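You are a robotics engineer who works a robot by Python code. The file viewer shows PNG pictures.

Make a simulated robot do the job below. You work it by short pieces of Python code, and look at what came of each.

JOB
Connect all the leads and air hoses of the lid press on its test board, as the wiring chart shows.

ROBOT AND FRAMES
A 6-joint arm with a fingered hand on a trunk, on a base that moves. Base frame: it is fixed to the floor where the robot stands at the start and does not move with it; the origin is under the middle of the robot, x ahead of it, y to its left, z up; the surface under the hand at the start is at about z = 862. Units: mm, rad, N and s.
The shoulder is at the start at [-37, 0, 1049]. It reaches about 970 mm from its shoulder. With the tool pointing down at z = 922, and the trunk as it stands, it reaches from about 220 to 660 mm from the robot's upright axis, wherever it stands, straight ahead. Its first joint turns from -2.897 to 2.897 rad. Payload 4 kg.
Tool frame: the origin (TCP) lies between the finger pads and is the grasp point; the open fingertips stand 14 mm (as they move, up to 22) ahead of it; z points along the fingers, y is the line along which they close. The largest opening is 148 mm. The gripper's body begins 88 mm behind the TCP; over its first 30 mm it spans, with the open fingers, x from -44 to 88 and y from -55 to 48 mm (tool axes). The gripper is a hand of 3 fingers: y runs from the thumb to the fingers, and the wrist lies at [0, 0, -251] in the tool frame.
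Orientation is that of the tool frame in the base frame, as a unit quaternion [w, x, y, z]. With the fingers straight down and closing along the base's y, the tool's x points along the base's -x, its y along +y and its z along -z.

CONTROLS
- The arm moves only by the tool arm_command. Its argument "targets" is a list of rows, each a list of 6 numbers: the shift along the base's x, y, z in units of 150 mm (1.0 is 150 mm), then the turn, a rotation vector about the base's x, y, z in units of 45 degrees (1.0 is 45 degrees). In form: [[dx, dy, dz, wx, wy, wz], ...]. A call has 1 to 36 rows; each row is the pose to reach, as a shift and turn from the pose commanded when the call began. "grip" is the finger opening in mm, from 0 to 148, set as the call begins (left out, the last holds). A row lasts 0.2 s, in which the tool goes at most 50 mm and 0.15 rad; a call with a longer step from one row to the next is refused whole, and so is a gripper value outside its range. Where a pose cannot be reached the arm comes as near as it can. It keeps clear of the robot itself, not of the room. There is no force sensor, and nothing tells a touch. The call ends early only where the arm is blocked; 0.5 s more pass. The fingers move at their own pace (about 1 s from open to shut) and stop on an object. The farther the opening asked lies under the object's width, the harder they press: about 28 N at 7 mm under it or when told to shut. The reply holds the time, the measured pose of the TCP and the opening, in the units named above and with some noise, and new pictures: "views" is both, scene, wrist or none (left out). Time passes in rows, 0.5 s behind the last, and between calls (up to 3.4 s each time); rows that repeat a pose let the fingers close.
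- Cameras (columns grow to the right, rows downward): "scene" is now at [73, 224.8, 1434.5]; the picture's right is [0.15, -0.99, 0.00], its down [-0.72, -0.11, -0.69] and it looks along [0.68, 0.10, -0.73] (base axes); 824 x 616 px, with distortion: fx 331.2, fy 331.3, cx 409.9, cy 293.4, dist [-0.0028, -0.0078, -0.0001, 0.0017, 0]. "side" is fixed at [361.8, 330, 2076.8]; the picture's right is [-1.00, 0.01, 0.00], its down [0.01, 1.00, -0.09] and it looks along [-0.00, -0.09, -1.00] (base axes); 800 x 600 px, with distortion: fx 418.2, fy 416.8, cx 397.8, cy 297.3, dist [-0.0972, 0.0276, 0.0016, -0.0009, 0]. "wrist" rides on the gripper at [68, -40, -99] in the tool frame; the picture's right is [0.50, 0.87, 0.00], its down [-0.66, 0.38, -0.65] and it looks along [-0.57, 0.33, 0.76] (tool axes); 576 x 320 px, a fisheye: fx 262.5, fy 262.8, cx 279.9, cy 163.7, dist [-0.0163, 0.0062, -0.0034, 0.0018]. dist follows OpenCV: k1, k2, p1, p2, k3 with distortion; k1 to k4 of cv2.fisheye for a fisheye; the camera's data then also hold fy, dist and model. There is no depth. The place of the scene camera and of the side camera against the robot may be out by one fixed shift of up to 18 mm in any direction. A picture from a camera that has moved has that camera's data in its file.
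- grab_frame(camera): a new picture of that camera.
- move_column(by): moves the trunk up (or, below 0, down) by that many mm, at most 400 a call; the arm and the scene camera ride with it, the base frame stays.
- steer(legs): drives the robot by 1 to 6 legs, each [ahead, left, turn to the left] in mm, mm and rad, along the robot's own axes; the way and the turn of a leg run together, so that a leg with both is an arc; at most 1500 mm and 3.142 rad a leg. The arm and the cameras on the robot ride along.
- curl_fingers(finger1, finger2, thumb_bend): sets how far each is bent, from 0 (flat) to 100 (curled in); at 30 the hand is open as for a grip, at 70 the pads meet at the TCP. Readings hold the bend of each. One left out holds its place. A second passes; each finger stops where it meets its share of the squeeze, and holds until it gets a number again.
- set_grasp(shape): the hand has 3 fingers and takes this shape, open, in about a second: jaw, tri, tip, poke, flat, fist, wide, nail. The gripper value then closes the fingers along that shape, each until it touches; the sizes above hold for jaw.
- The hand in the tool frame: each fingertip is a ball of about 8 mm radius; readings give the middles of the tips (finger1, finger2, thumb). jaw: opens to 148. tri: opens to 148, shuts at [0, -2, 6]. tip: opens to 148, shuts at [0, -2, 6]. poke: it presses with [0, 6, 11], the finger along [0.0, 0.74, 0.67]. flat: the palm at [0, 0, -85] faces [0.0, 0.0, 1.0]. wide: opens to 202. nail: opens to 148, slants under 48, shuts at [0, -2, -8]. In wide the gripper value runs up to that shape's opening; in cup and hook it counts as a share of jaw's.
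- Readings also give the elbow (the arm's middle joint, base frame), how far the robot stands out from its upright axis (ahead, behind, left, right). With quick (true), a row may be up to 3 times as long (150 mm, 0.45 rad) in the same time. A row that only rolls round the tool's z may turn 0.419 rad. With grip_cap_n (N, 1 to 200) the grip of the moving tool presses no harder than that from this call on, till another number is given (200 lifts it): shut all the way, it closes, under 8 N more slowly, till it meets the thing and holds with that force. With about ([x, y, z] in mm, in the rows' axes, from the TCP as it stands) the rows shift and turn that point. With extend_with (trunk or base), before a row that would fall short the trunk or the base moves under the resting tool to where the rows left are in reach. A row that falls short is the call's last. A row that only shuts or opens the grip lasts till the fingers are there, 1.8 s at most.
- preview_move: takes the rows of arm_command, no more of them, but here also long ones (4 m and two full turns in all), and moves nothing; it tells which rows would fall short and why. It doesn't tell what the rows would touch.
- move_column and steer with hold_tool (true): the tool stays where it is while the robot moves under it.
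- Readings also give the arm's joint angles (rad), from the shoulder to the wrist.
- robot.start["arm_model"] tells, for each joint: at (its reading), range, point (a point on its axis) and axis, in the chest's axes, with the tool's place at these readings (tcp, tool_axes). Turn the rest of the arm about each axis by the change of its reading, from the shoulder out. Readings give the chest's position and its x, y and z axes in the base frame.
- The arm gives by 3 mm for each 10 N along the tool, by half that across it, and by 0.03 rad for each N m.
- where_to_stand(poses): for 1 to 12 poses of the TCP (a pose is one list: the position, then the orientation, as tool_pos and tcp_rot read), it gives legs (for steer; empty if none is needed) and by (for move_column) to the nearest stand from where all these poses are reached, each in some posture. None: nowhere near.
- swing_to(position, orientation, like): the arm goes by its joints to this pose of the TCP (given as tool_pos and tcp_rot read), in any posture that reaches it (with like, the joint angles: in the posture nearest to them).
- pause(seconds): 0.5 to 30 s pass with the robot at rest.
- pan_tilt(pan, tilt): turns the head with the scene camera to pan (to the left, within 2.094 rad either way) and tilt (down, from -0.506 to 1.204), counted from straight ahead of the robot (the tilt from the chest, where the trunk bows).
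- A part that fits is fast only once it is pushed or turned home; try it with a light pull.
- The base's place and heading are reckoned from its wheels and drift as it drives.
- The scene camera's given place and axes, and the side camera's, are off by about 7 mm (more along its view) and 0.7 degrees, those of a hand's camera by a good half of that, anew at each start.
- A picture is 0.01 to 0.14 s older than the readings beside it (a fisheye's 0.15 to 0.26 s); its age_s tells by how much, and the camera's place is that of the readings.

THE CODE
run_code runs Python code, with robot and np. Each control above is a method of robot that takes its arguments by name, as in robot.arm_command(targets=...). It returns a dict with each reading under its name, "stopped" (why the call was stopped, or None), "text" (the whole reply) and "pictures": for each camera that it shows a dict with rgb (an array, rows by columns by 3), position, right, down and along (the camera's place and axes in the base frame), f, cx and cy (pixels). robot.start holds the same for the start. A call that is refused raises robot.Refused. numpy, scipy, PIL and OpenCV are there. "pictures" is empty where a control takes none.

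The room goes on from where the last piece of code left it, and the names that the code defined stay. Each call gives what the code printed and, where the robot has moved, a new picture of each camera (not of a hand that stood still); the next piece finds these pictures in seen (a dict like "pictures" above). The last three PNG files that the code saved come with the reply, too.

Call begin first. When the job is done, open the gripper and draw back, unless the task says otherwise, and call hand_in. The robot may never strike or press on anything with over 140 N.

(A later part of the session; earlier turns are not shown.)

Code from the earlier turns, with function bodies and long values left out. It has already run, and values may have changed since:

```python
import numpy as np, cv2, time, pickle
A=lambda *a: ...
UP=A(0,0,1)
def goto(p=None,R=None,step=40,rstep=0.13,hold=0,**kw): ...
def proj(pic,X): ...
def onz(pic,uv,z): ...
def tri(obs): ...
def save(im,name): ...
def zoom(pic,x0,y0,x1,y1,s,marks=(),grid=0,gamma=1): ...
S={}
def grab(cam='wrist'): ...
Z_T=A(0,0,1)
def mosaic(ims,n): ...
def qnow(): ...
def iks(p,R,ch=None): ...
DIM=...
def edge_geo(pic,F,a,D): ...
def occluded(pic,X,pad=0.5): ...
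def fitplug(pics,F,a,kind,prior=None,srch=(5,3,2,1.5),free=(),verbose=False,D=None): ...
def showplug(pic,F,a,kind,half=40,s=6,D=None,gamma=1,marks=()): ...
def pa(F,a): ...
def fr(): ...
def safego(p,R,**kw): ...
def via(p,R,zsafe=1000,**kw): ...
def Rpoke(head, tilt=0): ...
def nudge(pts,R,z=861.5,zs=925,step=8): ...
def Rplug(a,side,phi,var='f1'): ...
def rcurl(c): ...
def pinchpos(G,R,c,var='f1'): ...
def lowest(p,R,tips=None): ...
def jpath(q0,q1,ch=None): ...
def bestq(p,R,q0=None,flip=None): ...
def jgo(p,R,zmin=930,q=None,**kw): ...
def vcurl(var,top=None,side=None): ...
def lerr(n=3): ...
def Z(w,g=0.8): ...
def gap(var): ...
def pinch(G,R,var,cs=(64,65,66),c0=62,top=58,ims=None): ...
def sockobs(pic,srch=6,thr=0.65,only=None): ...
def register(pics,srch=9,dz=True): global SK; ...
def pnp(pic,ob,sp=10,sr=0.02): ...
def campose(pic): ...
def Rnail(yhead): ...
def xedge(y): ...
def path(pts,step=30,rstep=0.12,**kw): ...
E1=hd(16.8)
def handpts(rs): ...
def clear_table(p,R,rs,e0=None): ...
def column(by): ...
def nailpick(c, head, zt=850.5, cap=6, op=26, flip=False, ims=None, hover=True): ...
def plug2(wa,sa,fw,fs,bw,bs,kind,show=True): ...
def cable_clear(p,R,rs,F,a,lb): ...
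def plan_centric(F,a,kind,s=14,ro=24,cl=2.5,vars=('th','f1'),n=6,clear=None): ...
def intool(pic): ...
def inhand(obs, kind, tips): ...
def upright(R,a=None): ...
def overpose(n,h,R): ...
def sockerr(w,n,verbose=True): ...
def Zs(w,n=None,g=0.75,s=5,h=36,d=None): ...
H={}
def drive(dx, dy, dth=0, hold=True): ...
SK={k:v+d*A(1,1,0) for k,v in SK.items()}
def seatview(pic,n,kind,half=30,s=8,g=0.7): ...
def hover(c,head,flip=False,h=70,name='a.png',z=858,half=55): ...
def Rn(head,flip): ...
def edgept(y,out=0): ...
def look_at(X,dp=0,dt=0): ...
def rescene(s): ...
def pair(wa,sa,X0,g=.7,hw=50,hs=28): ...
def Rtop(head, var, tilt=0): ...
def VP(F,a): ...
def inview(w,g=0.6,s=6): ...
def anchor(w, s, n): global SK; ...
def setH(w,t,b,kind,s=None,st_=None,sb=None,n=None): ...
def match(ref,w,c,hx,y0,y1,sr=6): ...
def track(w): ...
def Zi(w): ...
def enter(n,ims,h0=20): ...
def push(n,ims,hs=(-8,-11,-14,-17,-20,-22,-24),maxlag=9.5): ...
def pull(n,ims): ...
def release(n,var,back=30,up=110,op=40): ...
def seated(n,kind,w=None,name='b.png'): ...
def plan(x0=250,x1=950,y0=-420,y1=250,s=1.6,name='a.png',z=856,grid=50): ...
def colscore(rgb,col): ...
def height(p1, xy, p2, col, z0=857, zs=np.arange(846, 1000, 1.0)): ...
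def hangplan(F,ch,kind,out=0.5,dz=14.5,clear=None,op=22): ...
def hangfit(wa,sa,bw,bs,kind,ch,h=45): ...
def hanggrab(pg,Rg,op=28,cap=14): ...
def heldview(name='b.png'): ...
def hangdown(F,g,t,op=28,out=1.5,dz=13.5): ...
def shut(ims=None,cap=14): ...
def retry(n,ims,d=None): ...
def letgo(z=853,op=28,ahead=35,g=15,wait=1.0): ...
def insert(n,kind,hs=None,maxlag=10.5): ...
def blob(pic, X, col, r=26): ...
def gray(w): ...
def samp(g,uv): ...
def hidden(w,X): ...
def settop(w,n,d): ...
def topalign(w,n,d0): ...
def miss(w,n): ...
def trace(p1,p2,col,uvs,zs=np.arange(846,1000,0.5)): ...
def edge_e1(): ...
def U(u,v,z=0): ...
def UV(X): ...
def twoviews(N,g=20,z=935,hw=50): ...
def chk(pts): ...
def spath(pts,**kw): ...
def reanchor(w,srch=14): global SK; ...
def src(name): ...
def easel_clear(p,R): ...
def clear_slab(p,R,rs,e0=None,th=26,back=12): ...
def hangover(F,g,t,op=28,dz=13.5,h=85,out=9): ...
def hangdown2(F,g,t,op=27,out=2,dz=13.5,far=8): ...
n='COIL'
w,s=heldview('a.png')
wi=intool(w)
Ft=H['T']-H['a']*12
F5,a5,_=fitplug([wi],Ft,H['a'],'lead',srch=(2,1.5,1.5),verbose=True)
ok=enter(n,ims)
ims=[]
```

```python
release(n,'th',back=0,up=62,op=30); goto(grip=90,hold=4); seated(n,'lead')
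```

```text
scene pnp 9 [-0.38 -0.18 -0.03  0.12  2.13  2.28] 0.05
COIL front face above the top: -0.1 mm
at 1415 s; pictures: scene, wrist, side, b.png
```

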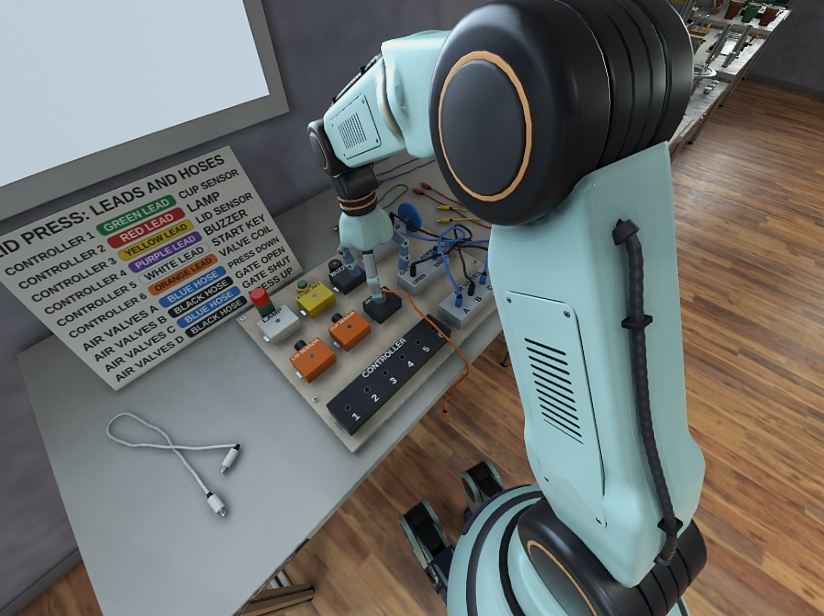

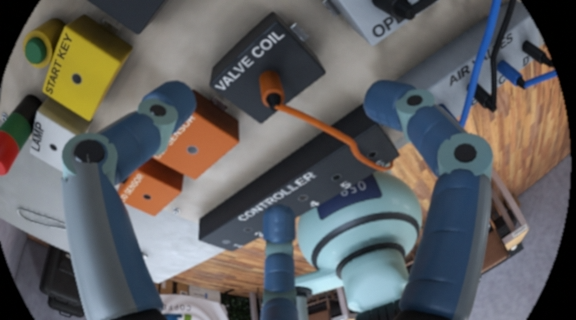

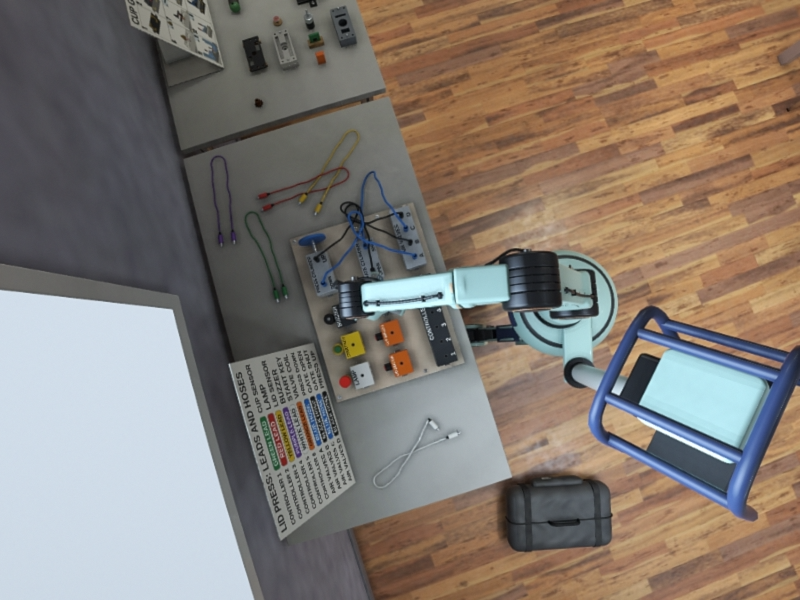

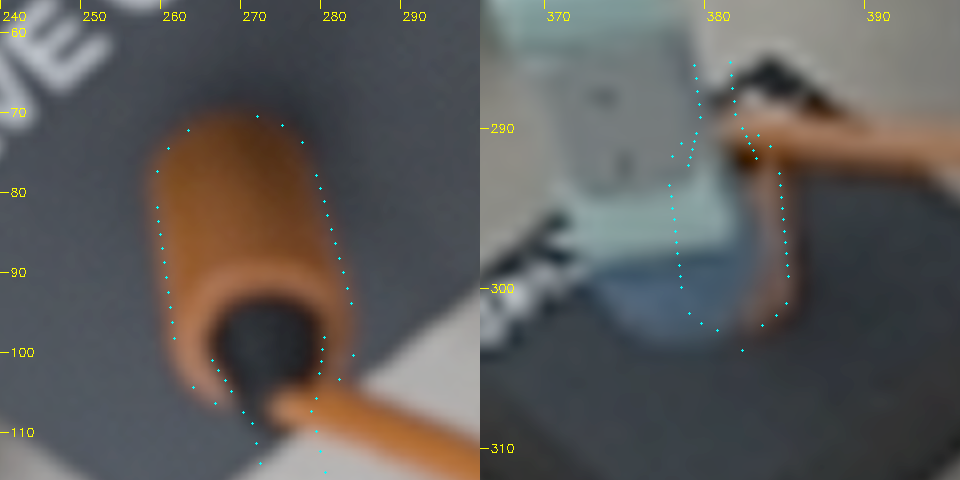

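```python
p=S['cp'].copy()
spath([(p+A(0,0,70),S['cR']),(U(120,100,1060),Rtop(-60,'th',-5)),(U(80,60,1060),Rtop(17,'th',-15))],step=35)
s1=rescene(grab('scene'))
drive(-330,-110,hold=False)
s2=rescene(grab('scene'))
N=U(-18,110,610); ims=[]
for s_ in (s1,s2):
    c=proj(s_,N)[0]; x,y=int(c[0]),int(c[1]); ims.append(zoom(s_,x-50,y-50,x+50,y+50,6,grid=10,gamma=0.7))
save(np.hstack(ims),'a.png'); print(src('column')[1])
```

```text
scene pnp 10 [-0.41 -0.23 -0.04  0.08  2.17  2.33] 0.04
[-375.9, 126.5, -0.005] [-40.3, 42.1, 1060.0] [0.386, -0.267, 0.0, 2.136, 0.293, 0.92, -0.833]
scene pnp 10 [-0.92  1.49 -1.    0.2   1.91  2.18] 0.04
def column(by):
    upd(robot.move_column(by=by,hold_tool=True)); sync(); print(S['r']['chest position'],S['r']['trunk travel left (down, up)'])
at 1424 s; pictures: scene, wrist, side, a.png
```

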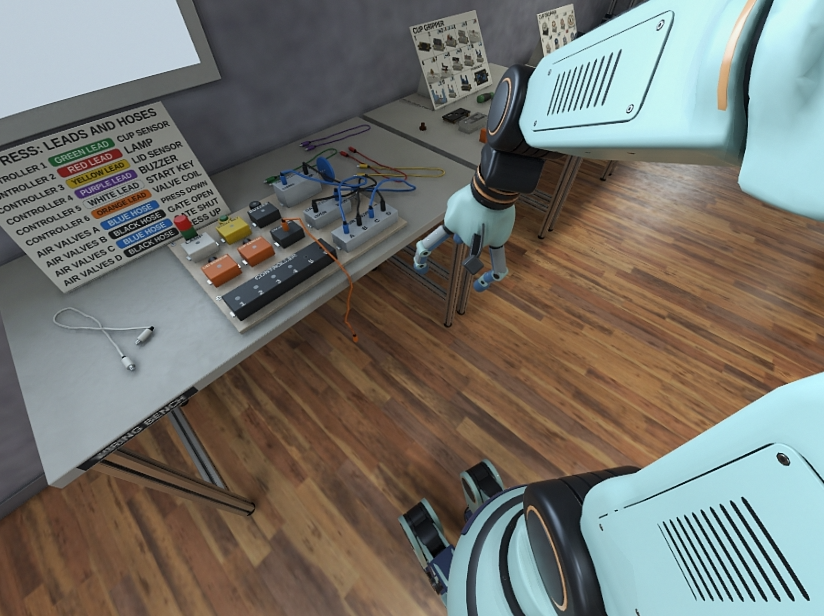

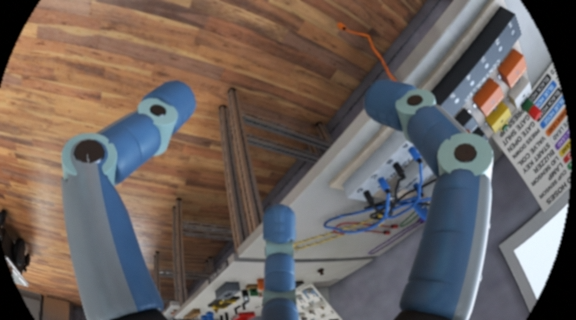

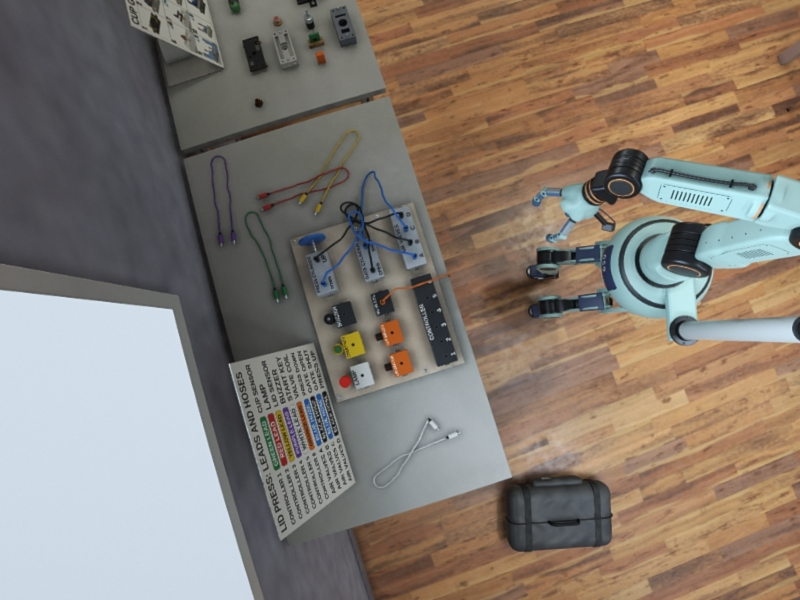

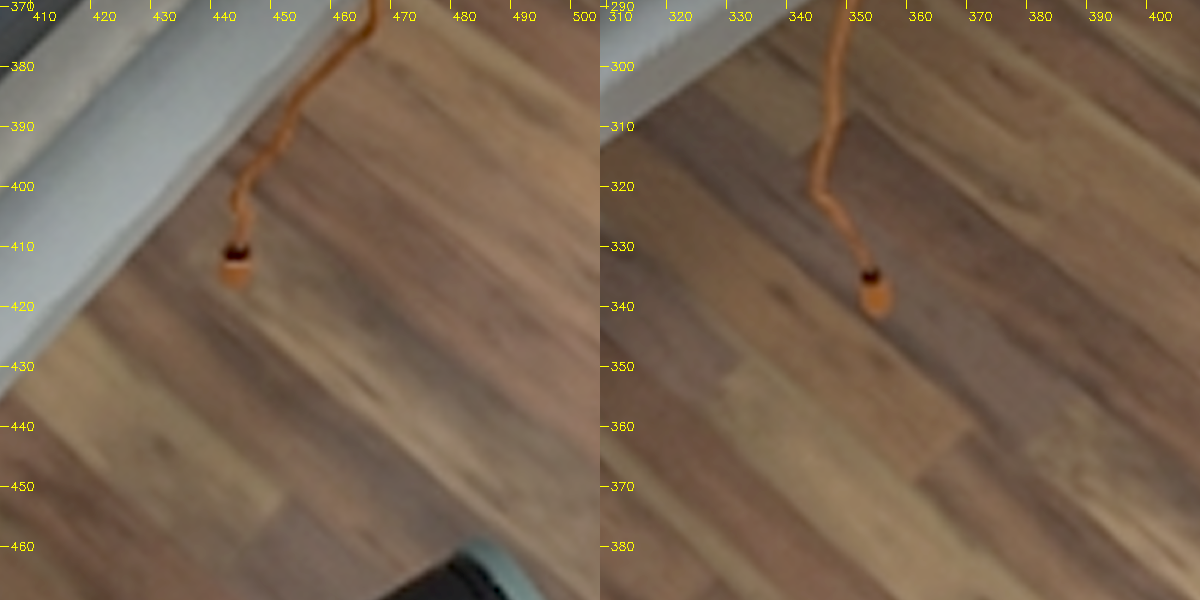

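```python
B,res=tri([(s1,(444.3,412)),(s2,(354.3,335.8))]); print(B,res,UV(B))
Rg=Rtop(17,'th',-22)
spath([(B-120*E1+A(0,0,300),Rg)],step=35)
column(-170)
F=B-A(0,0,25); pg=F+A(0,0,13.5)-Rg@(6*Z_T)
print([np.round(sorted(iks(pg+A(0,0,h)-o*E1,Rg),key=lambda q:abs(q[3]))[0],2) for h,o in ((0,0),(60,0),(30,60))])
print([round(clear_slab(pg+A(0,0,h),Rg,[21]*3),1) for h in range(0,260,20)])
spath([(pg-80*E1+A(0,0,100),Rg),(pg-55*E1+A(0,0,25),Rg)],step=25,grip=90); goto(hold=3)
ws=[]
for i in range(8): ws.append(grab()); print(S['r']['clock'],end=' ')
c=proj(ws[0],F+A(0,0,12))[0]; x,y=int(c[0]),int(c[1])
save(mosaic([zoom(w_,x-50,y-50,x+50,y+50,3.5,grid=20,gamma=0.7) for w_ in ws],4),'a.png')
```

```text
[217.04 173.25 579.85] [0.9 0.9] [ 19.2 103.1 579.8]
[-420.9, 127.0, 882.9] [-29.0, 288.0]
[array([-0.03,  0.63,  1.74,  0.54,  0.18, -0.78]), array([-0.04,  0.51,  1.76,  0.34,  0.27, -0.57]), array([-0.  ,  0.48,  1.97,  0.95,  0.13, -1.23])]
[-26.7, -26.7, -26.7, -26.7, -26.7, -26.7, -26.7, -26.7, -26.7, -26.7, -26.7, -26.7, -26.7]
1432.8 1432.8 1432.8 1432.8 1432.8 1432.8 1432.8 1432.8
at 1433 s; pictures: scene, wrist, side, a.png
```

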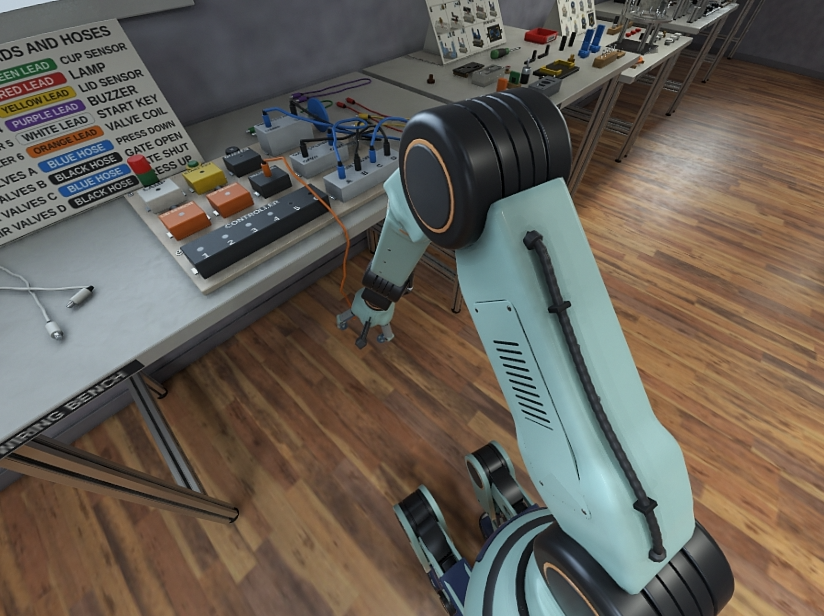

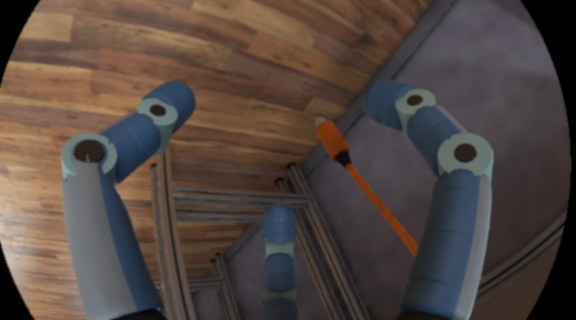

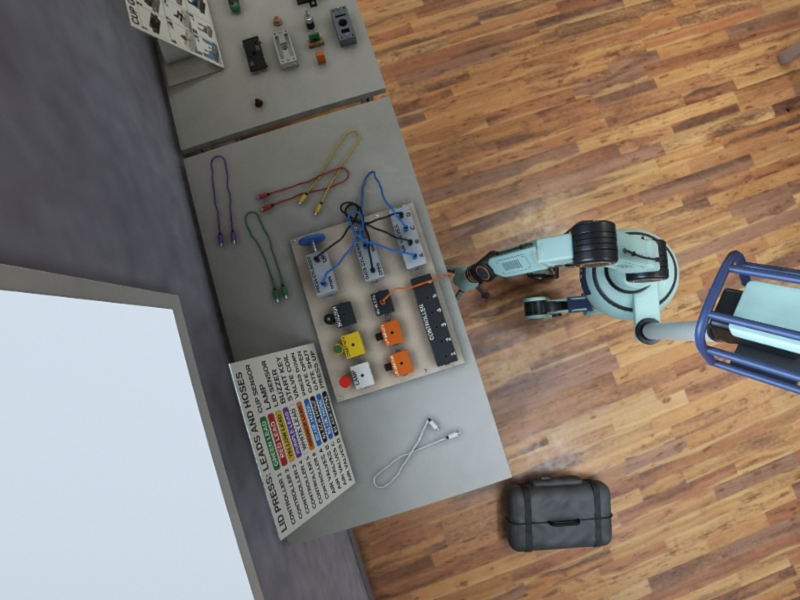

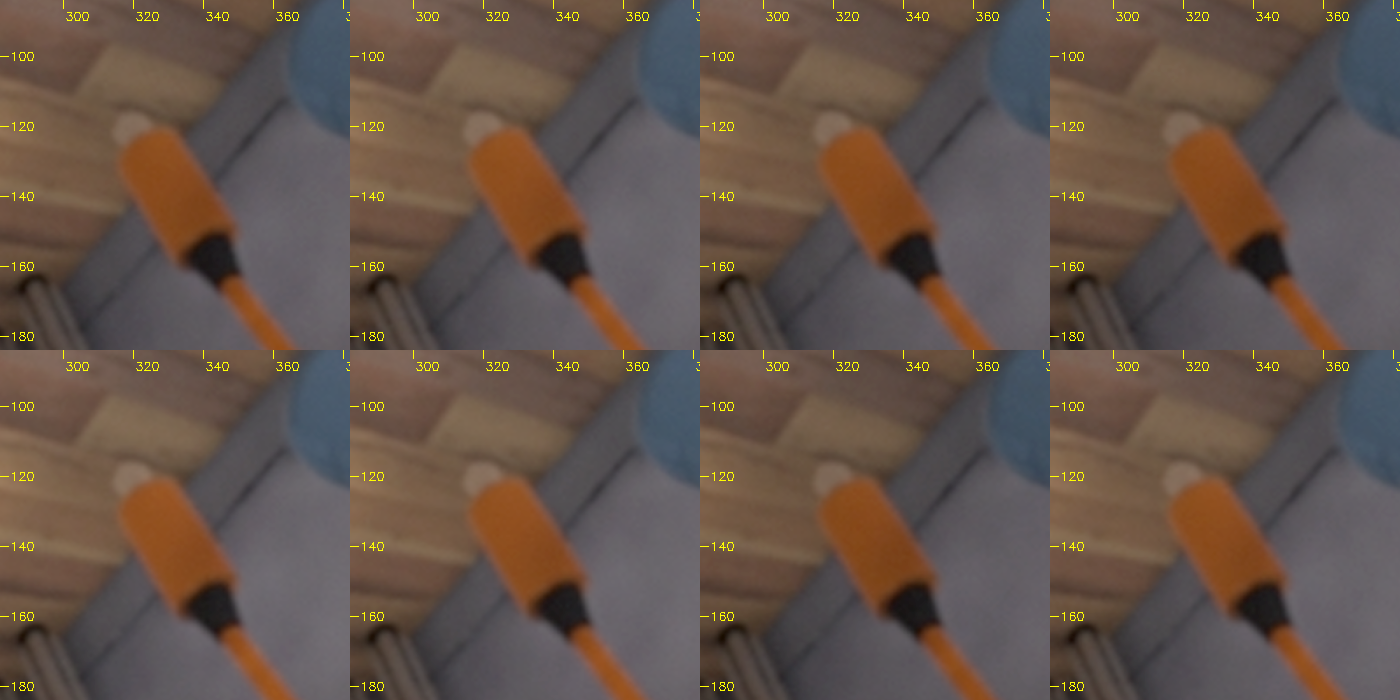

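```python
code='''
def blob(w,F,col,half=45):
    c=proj(w,F+A(0,0,12))[0]; x,y=int(c[0]),int(c[1]); return x,y
def fitv(ws,B,kind='lead',sz=4):
    # hanging plug: try several starts along the first view's ray
    best=None
    for dz in (-3,0,3):
        F,a,_=fitplug(ws,B+A(0,0,dz)-A(0,0,DIM[kind]['lb']),-UP,kind,prior=lambda F_,a_:(a_+UP)/0.02,srch=(sz,3,2,1.5))
        sc=0
        for w in ws:
            X,uv,n,part=edge_geo(w,F,a,DIM[kind]); im=cv2.GaussianBlur(w['rgb'].astype(np.float32),(0,0),0.5)
            g=lambda q:cv2.remap(im,q[None,:,0].astype(np.float32),q[None,:,1].astype(np.float32),cv2.INTER_LINEAR)[0]
            e=np.linalg.norm(g(uv+n)-g(uv-n),axis=1); ok=(~occluded(w,X))&(part<3); sc+=np.minimum(e[ok],50).mean()
        if best is None or sc>best[0]: best=(sc,F,a)
    return best[1],best[2],best[0]
'''
open('lib18.py','a').write(code); exec(code)
for i in range(7):
    goto(hold=1); w=grab(); Bq=onz(w,(340,155),B[2]); F1,a1,sc=fitv([w],Bq); print(S['r']['clock'],F1,round(sc),proj(w,F1))
save(showplug(w,F1,a1,'lead',half=40,s=7,gamma=0.7),'a.png')
```

```text
1433.3 [218.13 170.89 557.56] 29 [[324.45 128.01]]
1433.8 [218.16 170.97 557.49] 31 [[324.41 127.98]]
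1434.3 [217.28 171.14 558.32] 33 [[324.48 128.12]]
1434.8 [217.89 170.89 557.81] 31 [[324.43 128.11]]
1435.3 [217.86 171.02 557.83] 35 [[324.45 128.08]]
1435.8 [217.37 171.12 558.23] 32 [[324.47 128.1 ]]
1436.3 [217.27 171.12 558.35] 33 [[324.46 128.16]]
at 1436 s; pictures: scene, wrist, side, a.png
```

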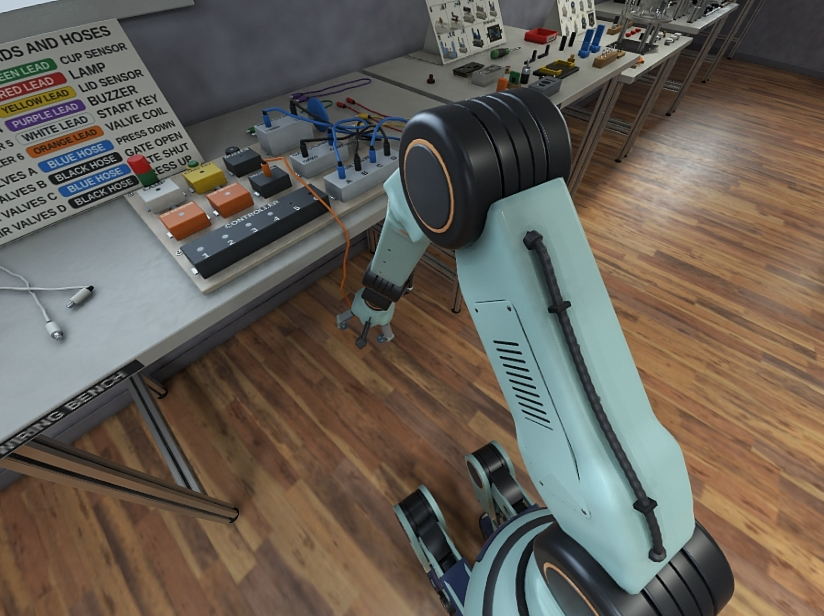

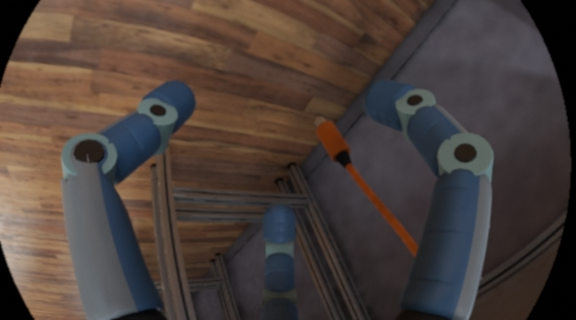

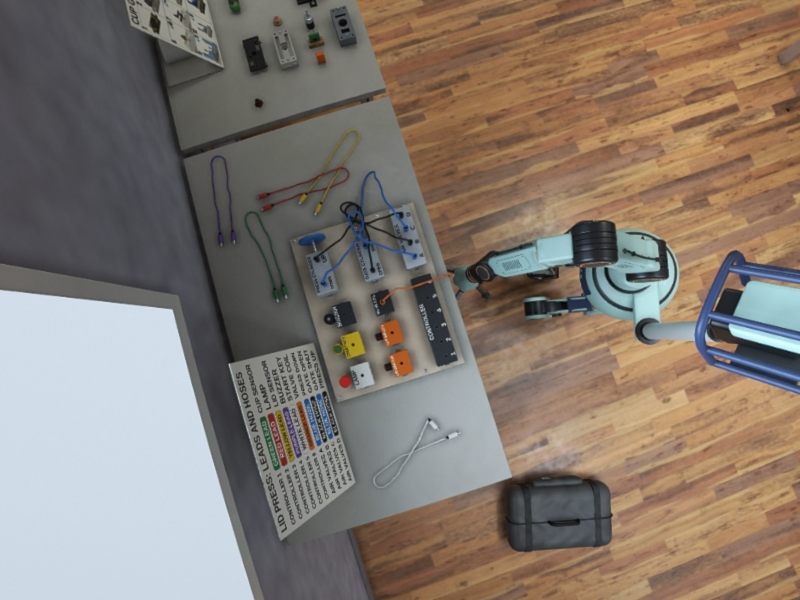

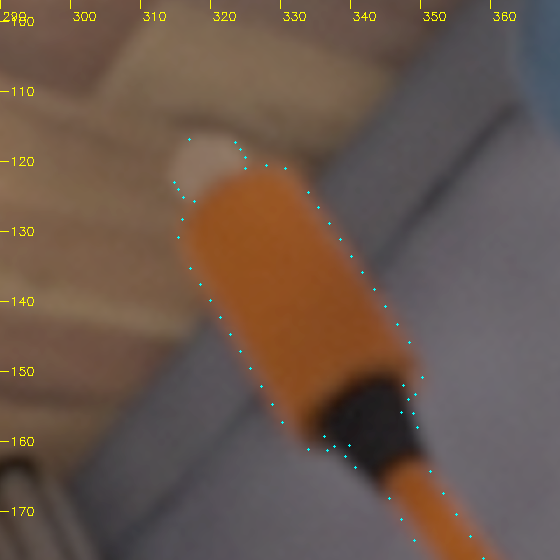

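```python
for a_,b_ in (((444.5,401),(345,320)),((453,387),(347.5,310))):
    X,res=tri([(s1,a_),(s2,b_)]); print(X,res,UV(X))
F=A(217.6,171.1,557.9)
Rg=Rtop(20,'th',-24); pg=F+A(0,0,14.5)-Rg@(6*Z_T)
print(clear_slab(pg,Rg,[21]*3,back=200))
ims=[]
for o in (30,12):
    safego(pg-o*E1,Rg,grip=60,step=8,hold=3); w=grab(); F1,a1,sc=fitv([w],F+A(0,0,25),sz=6); print(F1,round(sc)); ims.append(showplug(w,F1,a1,'lead',half=50,s=6,gamma=0.7))
save(np.hstack(ims),'a.png'); print(qnow())
```

```text
[210.42 188.48 684.55] [0.73 0.73] [ 17.3 119.6 684.6]
[214.4  169.74 721.23] [6.37 6.37] [ 15.7 100.5 721.2]
24.88331233512855
[220.28 171.08 557.09] 32
[218.21 170.37 556.78] 32
[-0.01  0.6   1.81  0.99  0.16 -1.3 ]
at 1439 s; pictures: scene, wrist, side, a.png
```

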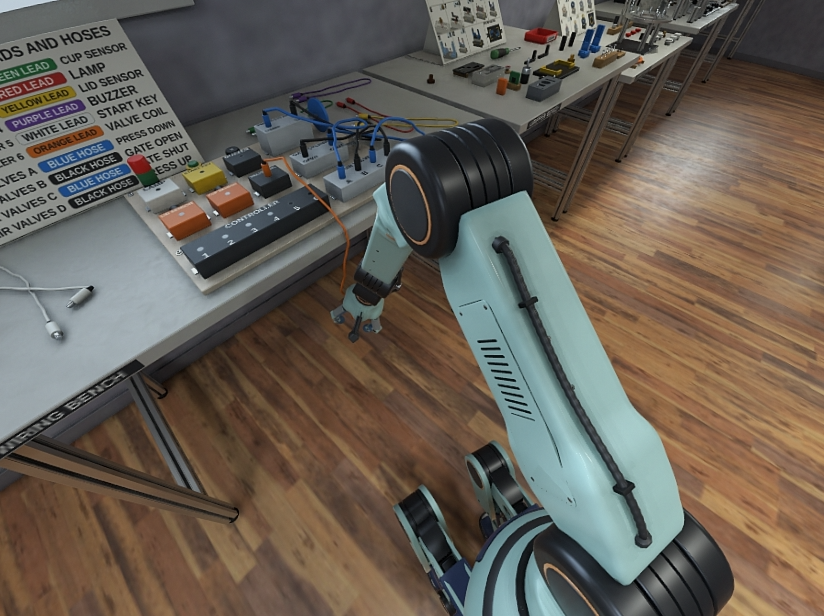

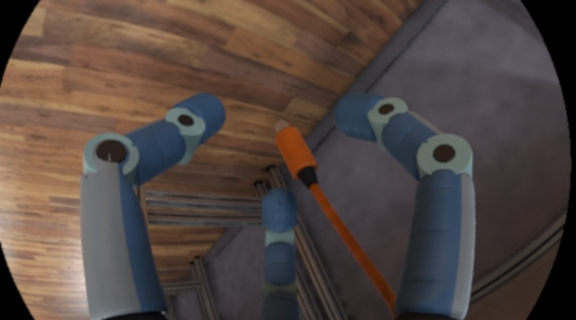

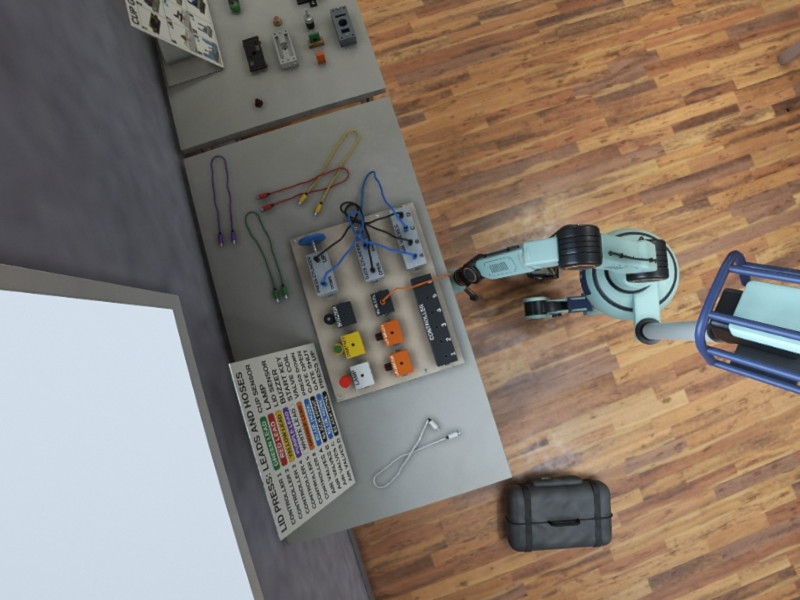

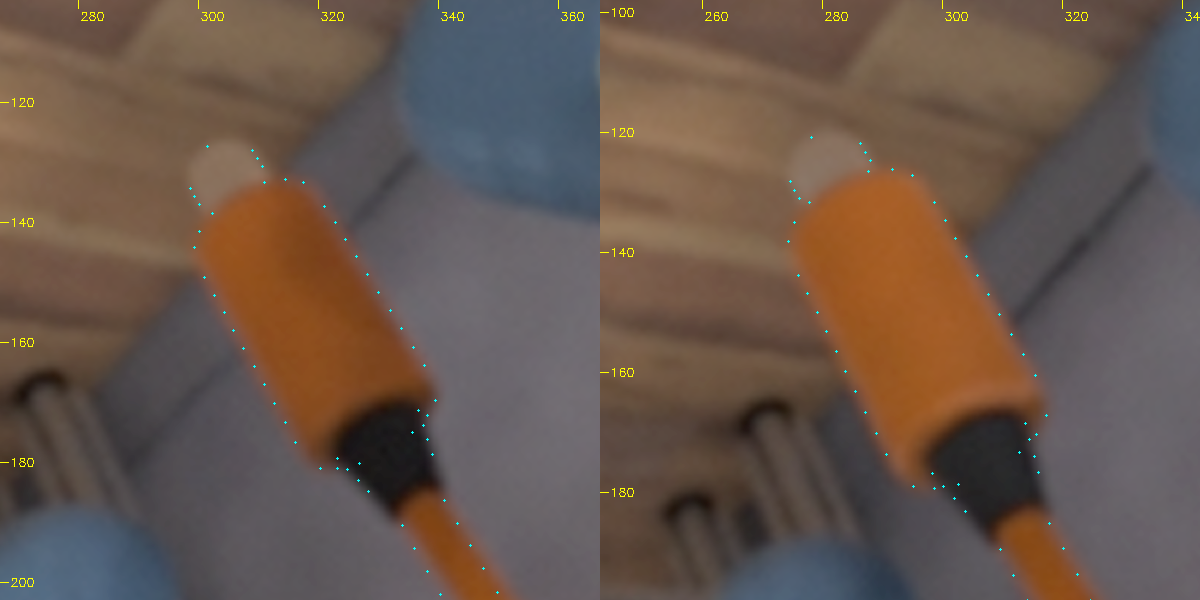

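```python
code='''
def centre(F,dz=14.5,op=30,tol=1.0,it=3,out=0,kind='lead'):
    ims=[]; lb=DIM[kind]['lb']
    for i in range(it+1):
        d=F+A(0,0,dz)-(S['p']+S['R']@(6*Z_T))-out*E1
        if i and np.linalg.norm(d)<tol or i==it: break
        goto(S['cp']+d,step=5,hold=3,**({'grip':op} if i else {})); w=grab(); F,a,sc=fitv([w],F+A(0,0,lb),kind)
        print(F,round(sc),'tool',S['R'].T@(F+A(0,0,dz)-S['p'])); ims.append(showplug(w,F,a,kind,half=50,s=4.5,gamma=0.7))
    save(np.hstack(ims),'a.png'); return F,np.linalg.norm(d)
'''
open('lib18.py','a').write(code); exec(code)
F,e_=centre(F1,14.5); print(e_)
if e_<1.6:
    goto(grip=28,hold=3); r_=shut([Z(grab(),0.6)]); print(r_)
```

```text
[218.75 171.68 558.95] 27 tool [ 1.18 -0.09  5.05]
[218.68 169.96 557.49] 23 tool [-0.43  0.73  6.8 ]
[217.57 170.35 558.03] 21 tool [-0.86 -0.83  5.18]
1.4447131191888962
r [13.58 13.71 12.3 ] z [5.  5.  4.7] bend [68.0, 67.0, 67.0] world z [575.54 575.82 568.3 ]
r [11.39 12.88 11.2 ] z [4.7 4.7 5.3] bend [68.0, 68.0, 67.0] world z [575.16 576.05 568.2 ]
11.822999999999999
at 1447 s; pictures: scene, wrist, side, a.png, b.png
```

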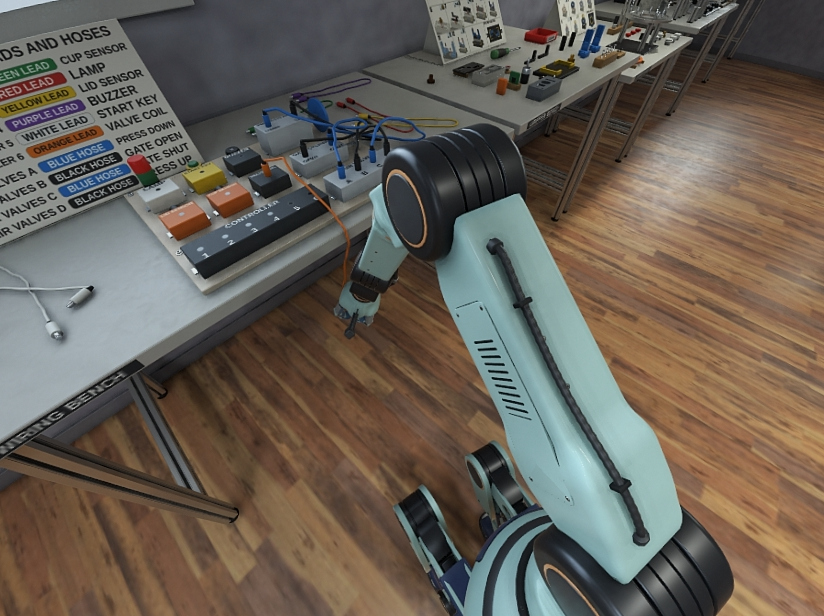

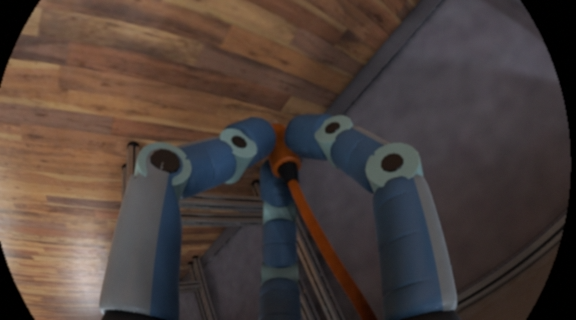

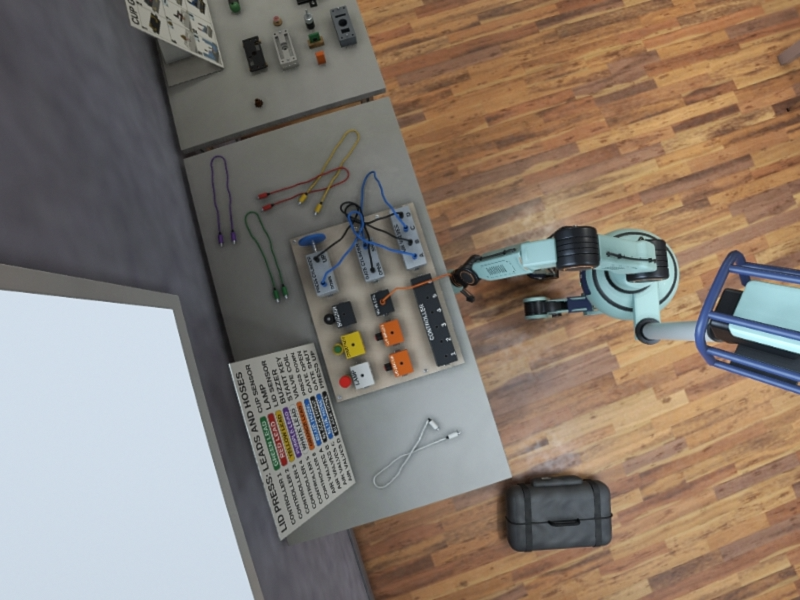

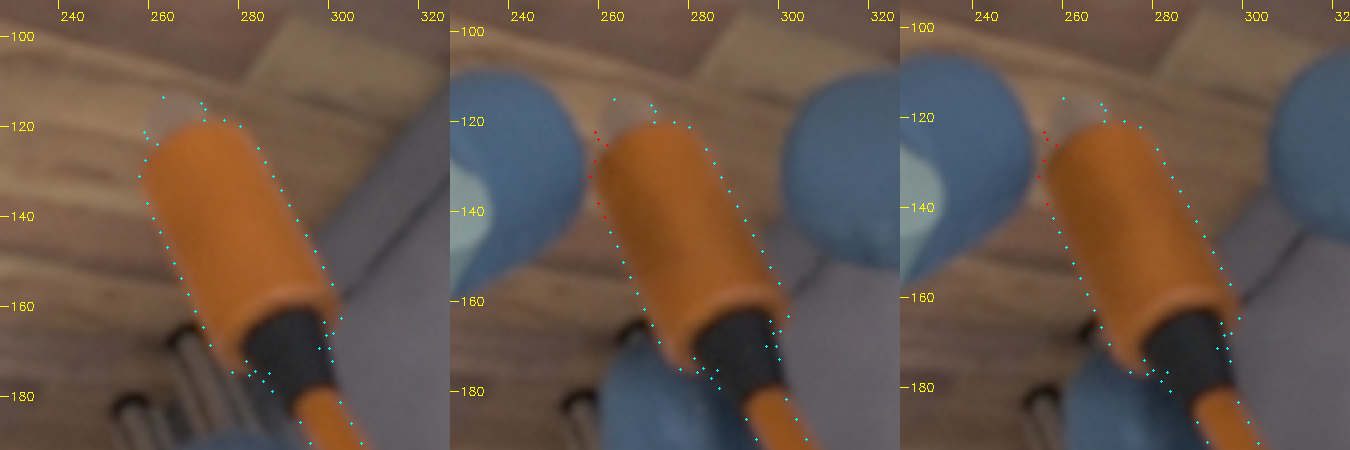

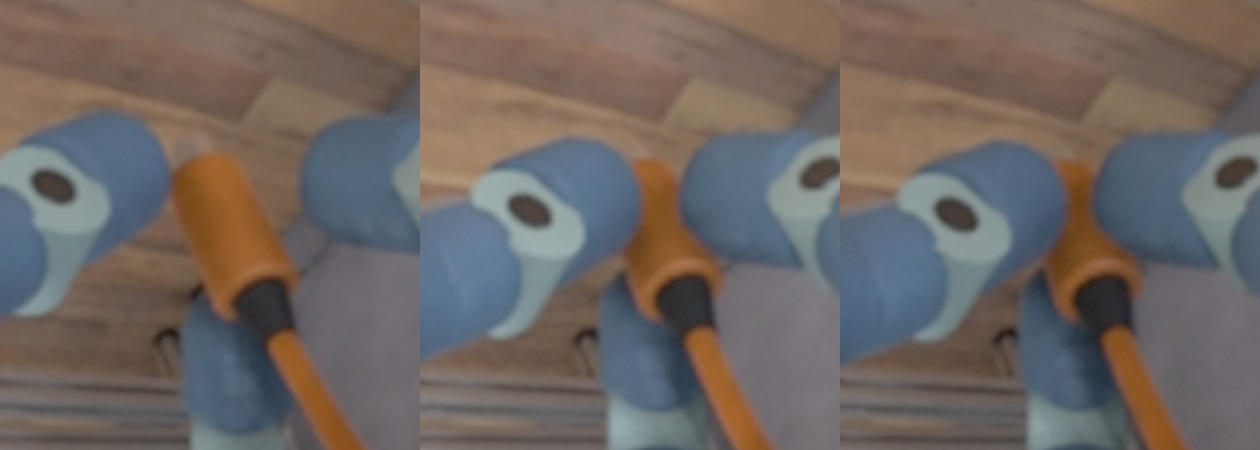

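```python
R=S['cR'].copy()
spath([(U(-40,101,610),R),(U(-100,101,720),Rtop(20,'th',-15)),(U(-110,101,880),Rtop(20,'th',-12)),(U(-70,101,1000),Rtop(20,'th',-12))],step=18)
column(170)
spath([(U(20,95,1120),Rtop(20,'th',-12))],step=20)
drive(200,0)
spath([(U(130,70,1250),Rtop(20,'th',-12))],step=20)
drive(130,0); goto(hold=2); fr(); save(Z(grab(),0.6),'a.png')
```

```text
[-441.7, 127.4, 1053.8] [-199.0, 118.0]
[-173.8, 129.0, -0.002] [220.8, 165.1, 1121.0] [-0.065, -0.173, 0.0, 1.833, 0.049, 1.103, -0.302]
[-42.7, 128.8, -0.002] [335.5, 173.5, 1248.6] [-0.096, -0.208, 0.0, 1.503, 0.042, 1.466, -0.262]
r [10.91 13.57  9.5 ] z [5.7 4.3 5. ] bend [69.0, 67.0, 67.0] world z [1243.42 1244.96 1241.14]
at 1469 s; pictures: scene, wrist, side, a.png
```

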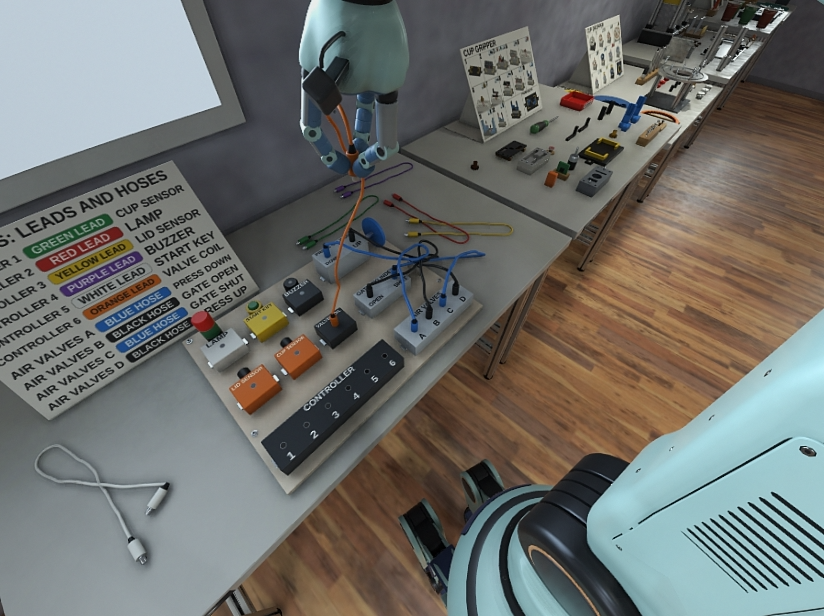

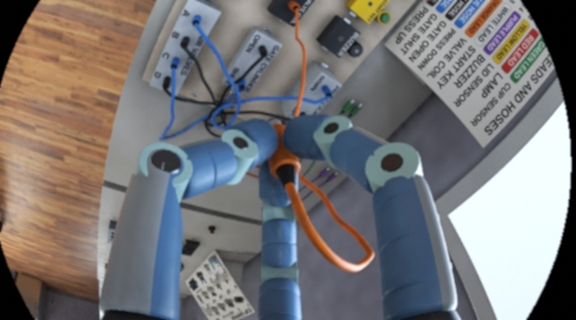

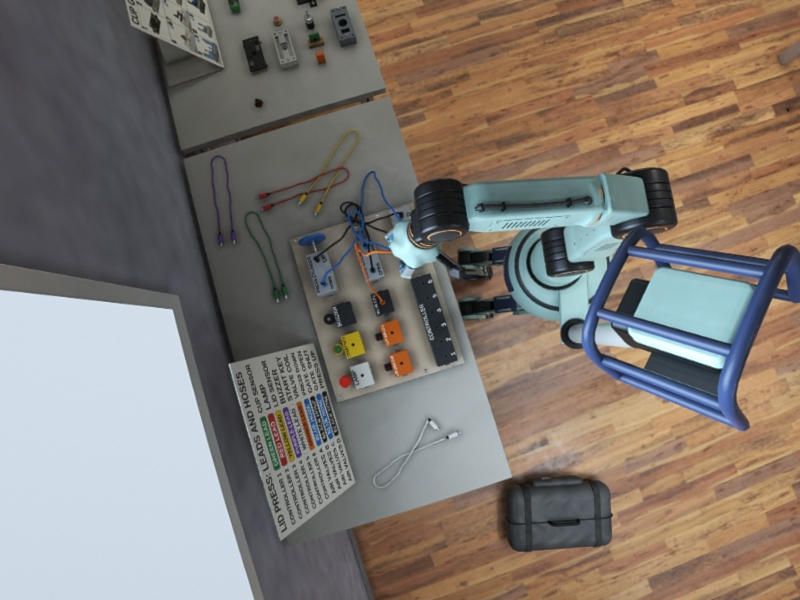

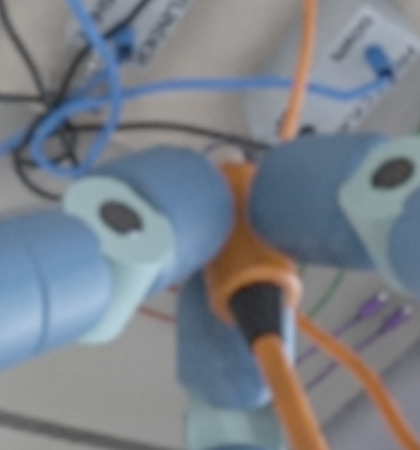

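```python
spath([(U(150,-90,1190),Rtop(40,'th',-12)),(U(160,-200,1090),Rtop(60,'th',-10)),(U(130,-190,1055),Rtop(50,'th',-10))],step=16); goto(hold=2)
s=grab('scene'); im1=s['rgb'][120:420,250:650]
spath([(U(95,-60,1050),Rtop(10,'th',-10)),(U(86,101,1000),Rtop(-30,'th',-10))],step=16); goto(hold=2); fr()
s=grab('scene'); save(cv2.resize(np.hstack([im1,s['rgb'][120:420,250:650]]),None,fx=2,fy=2,interpolation=cv2.INTER_CUBIC),'a.png')
```

```text
r [10.9  13.57 10.2 ] z [5.3 4.3 4.2] bend [69.0, 67.0, 67.0] world z [997.09 998.46 995.68]
at 1481 s; pictures: scene, wrist, side, a.png
```

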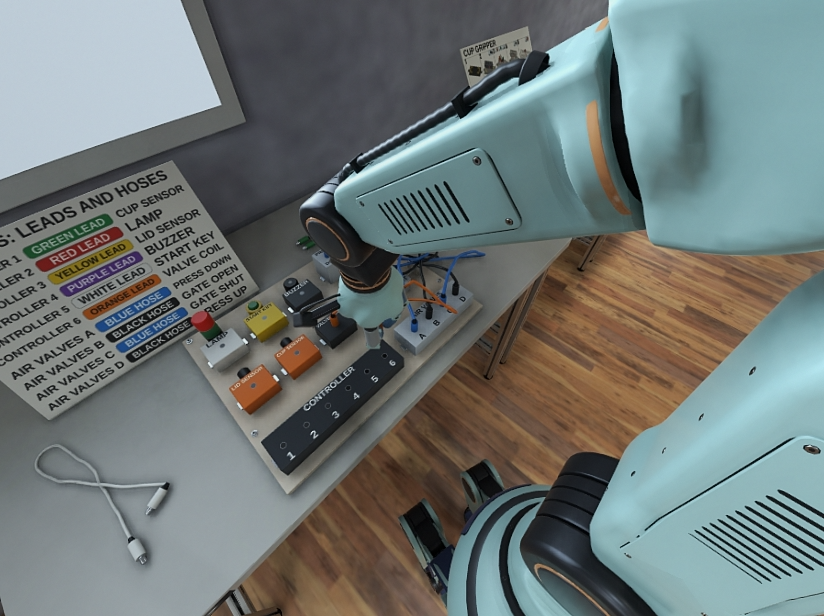

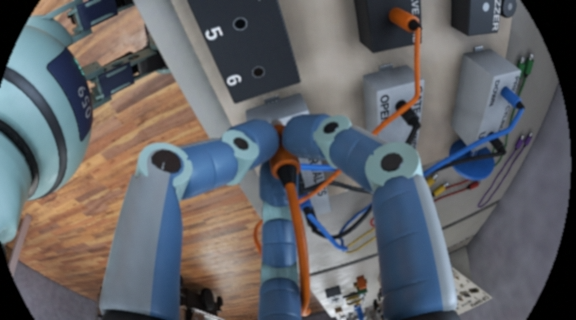

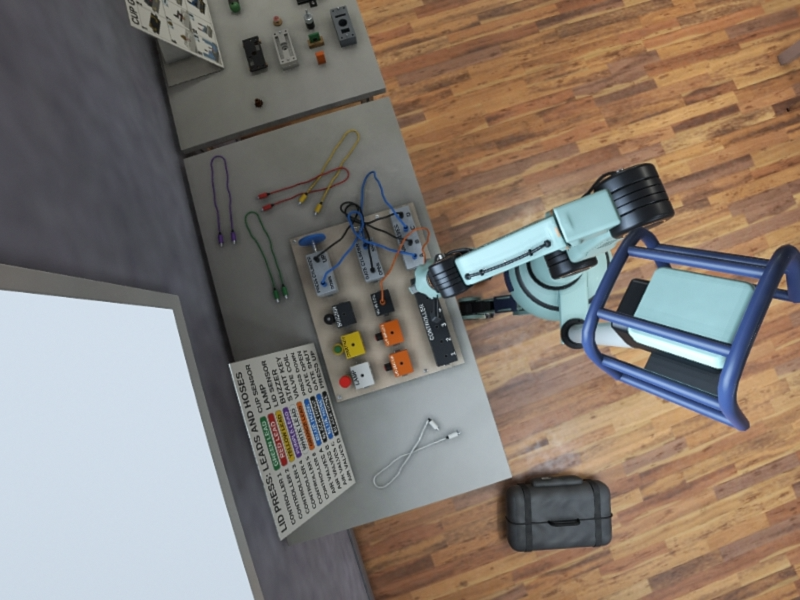

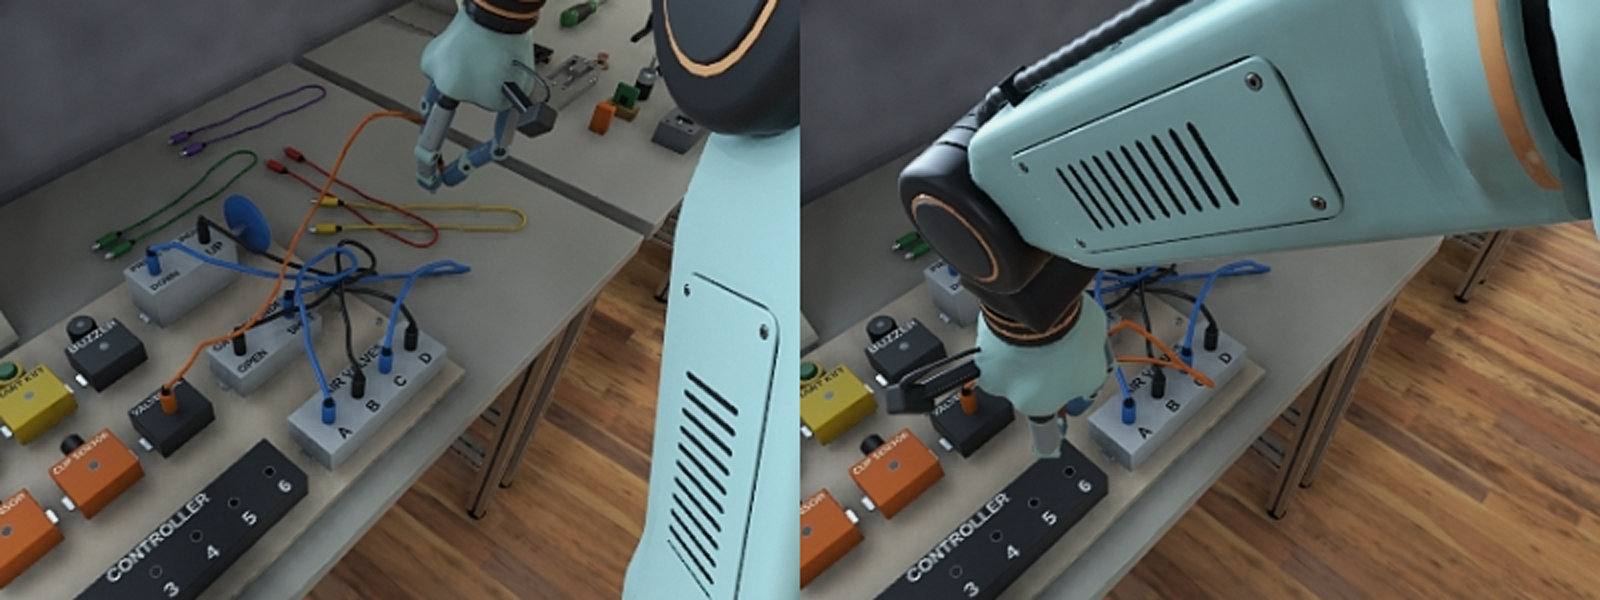

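```python
drive(-130,0)
n='C6'
safego(SK[n]+A(0,0,85),Rtop(-80,'th',-10),step=15,hold=3); print(qnow())
w,s=heldview('a.png')
```

```text
[-168.1, 129.4, -0.005] [284.1, 191.5, 1000.6] [-0.208, 0.124, 0.0, 1.815, -0.195, 0.906, 0.836]
[-0.23  0.22  1.73 -0.25  1.04  1.75]
scene pnp 11 [-0.19 -0.15 -0.1   0.18  1.39  1.44] 0.04
at 1486 s; pictures: scene, wrist, side, a.png
```

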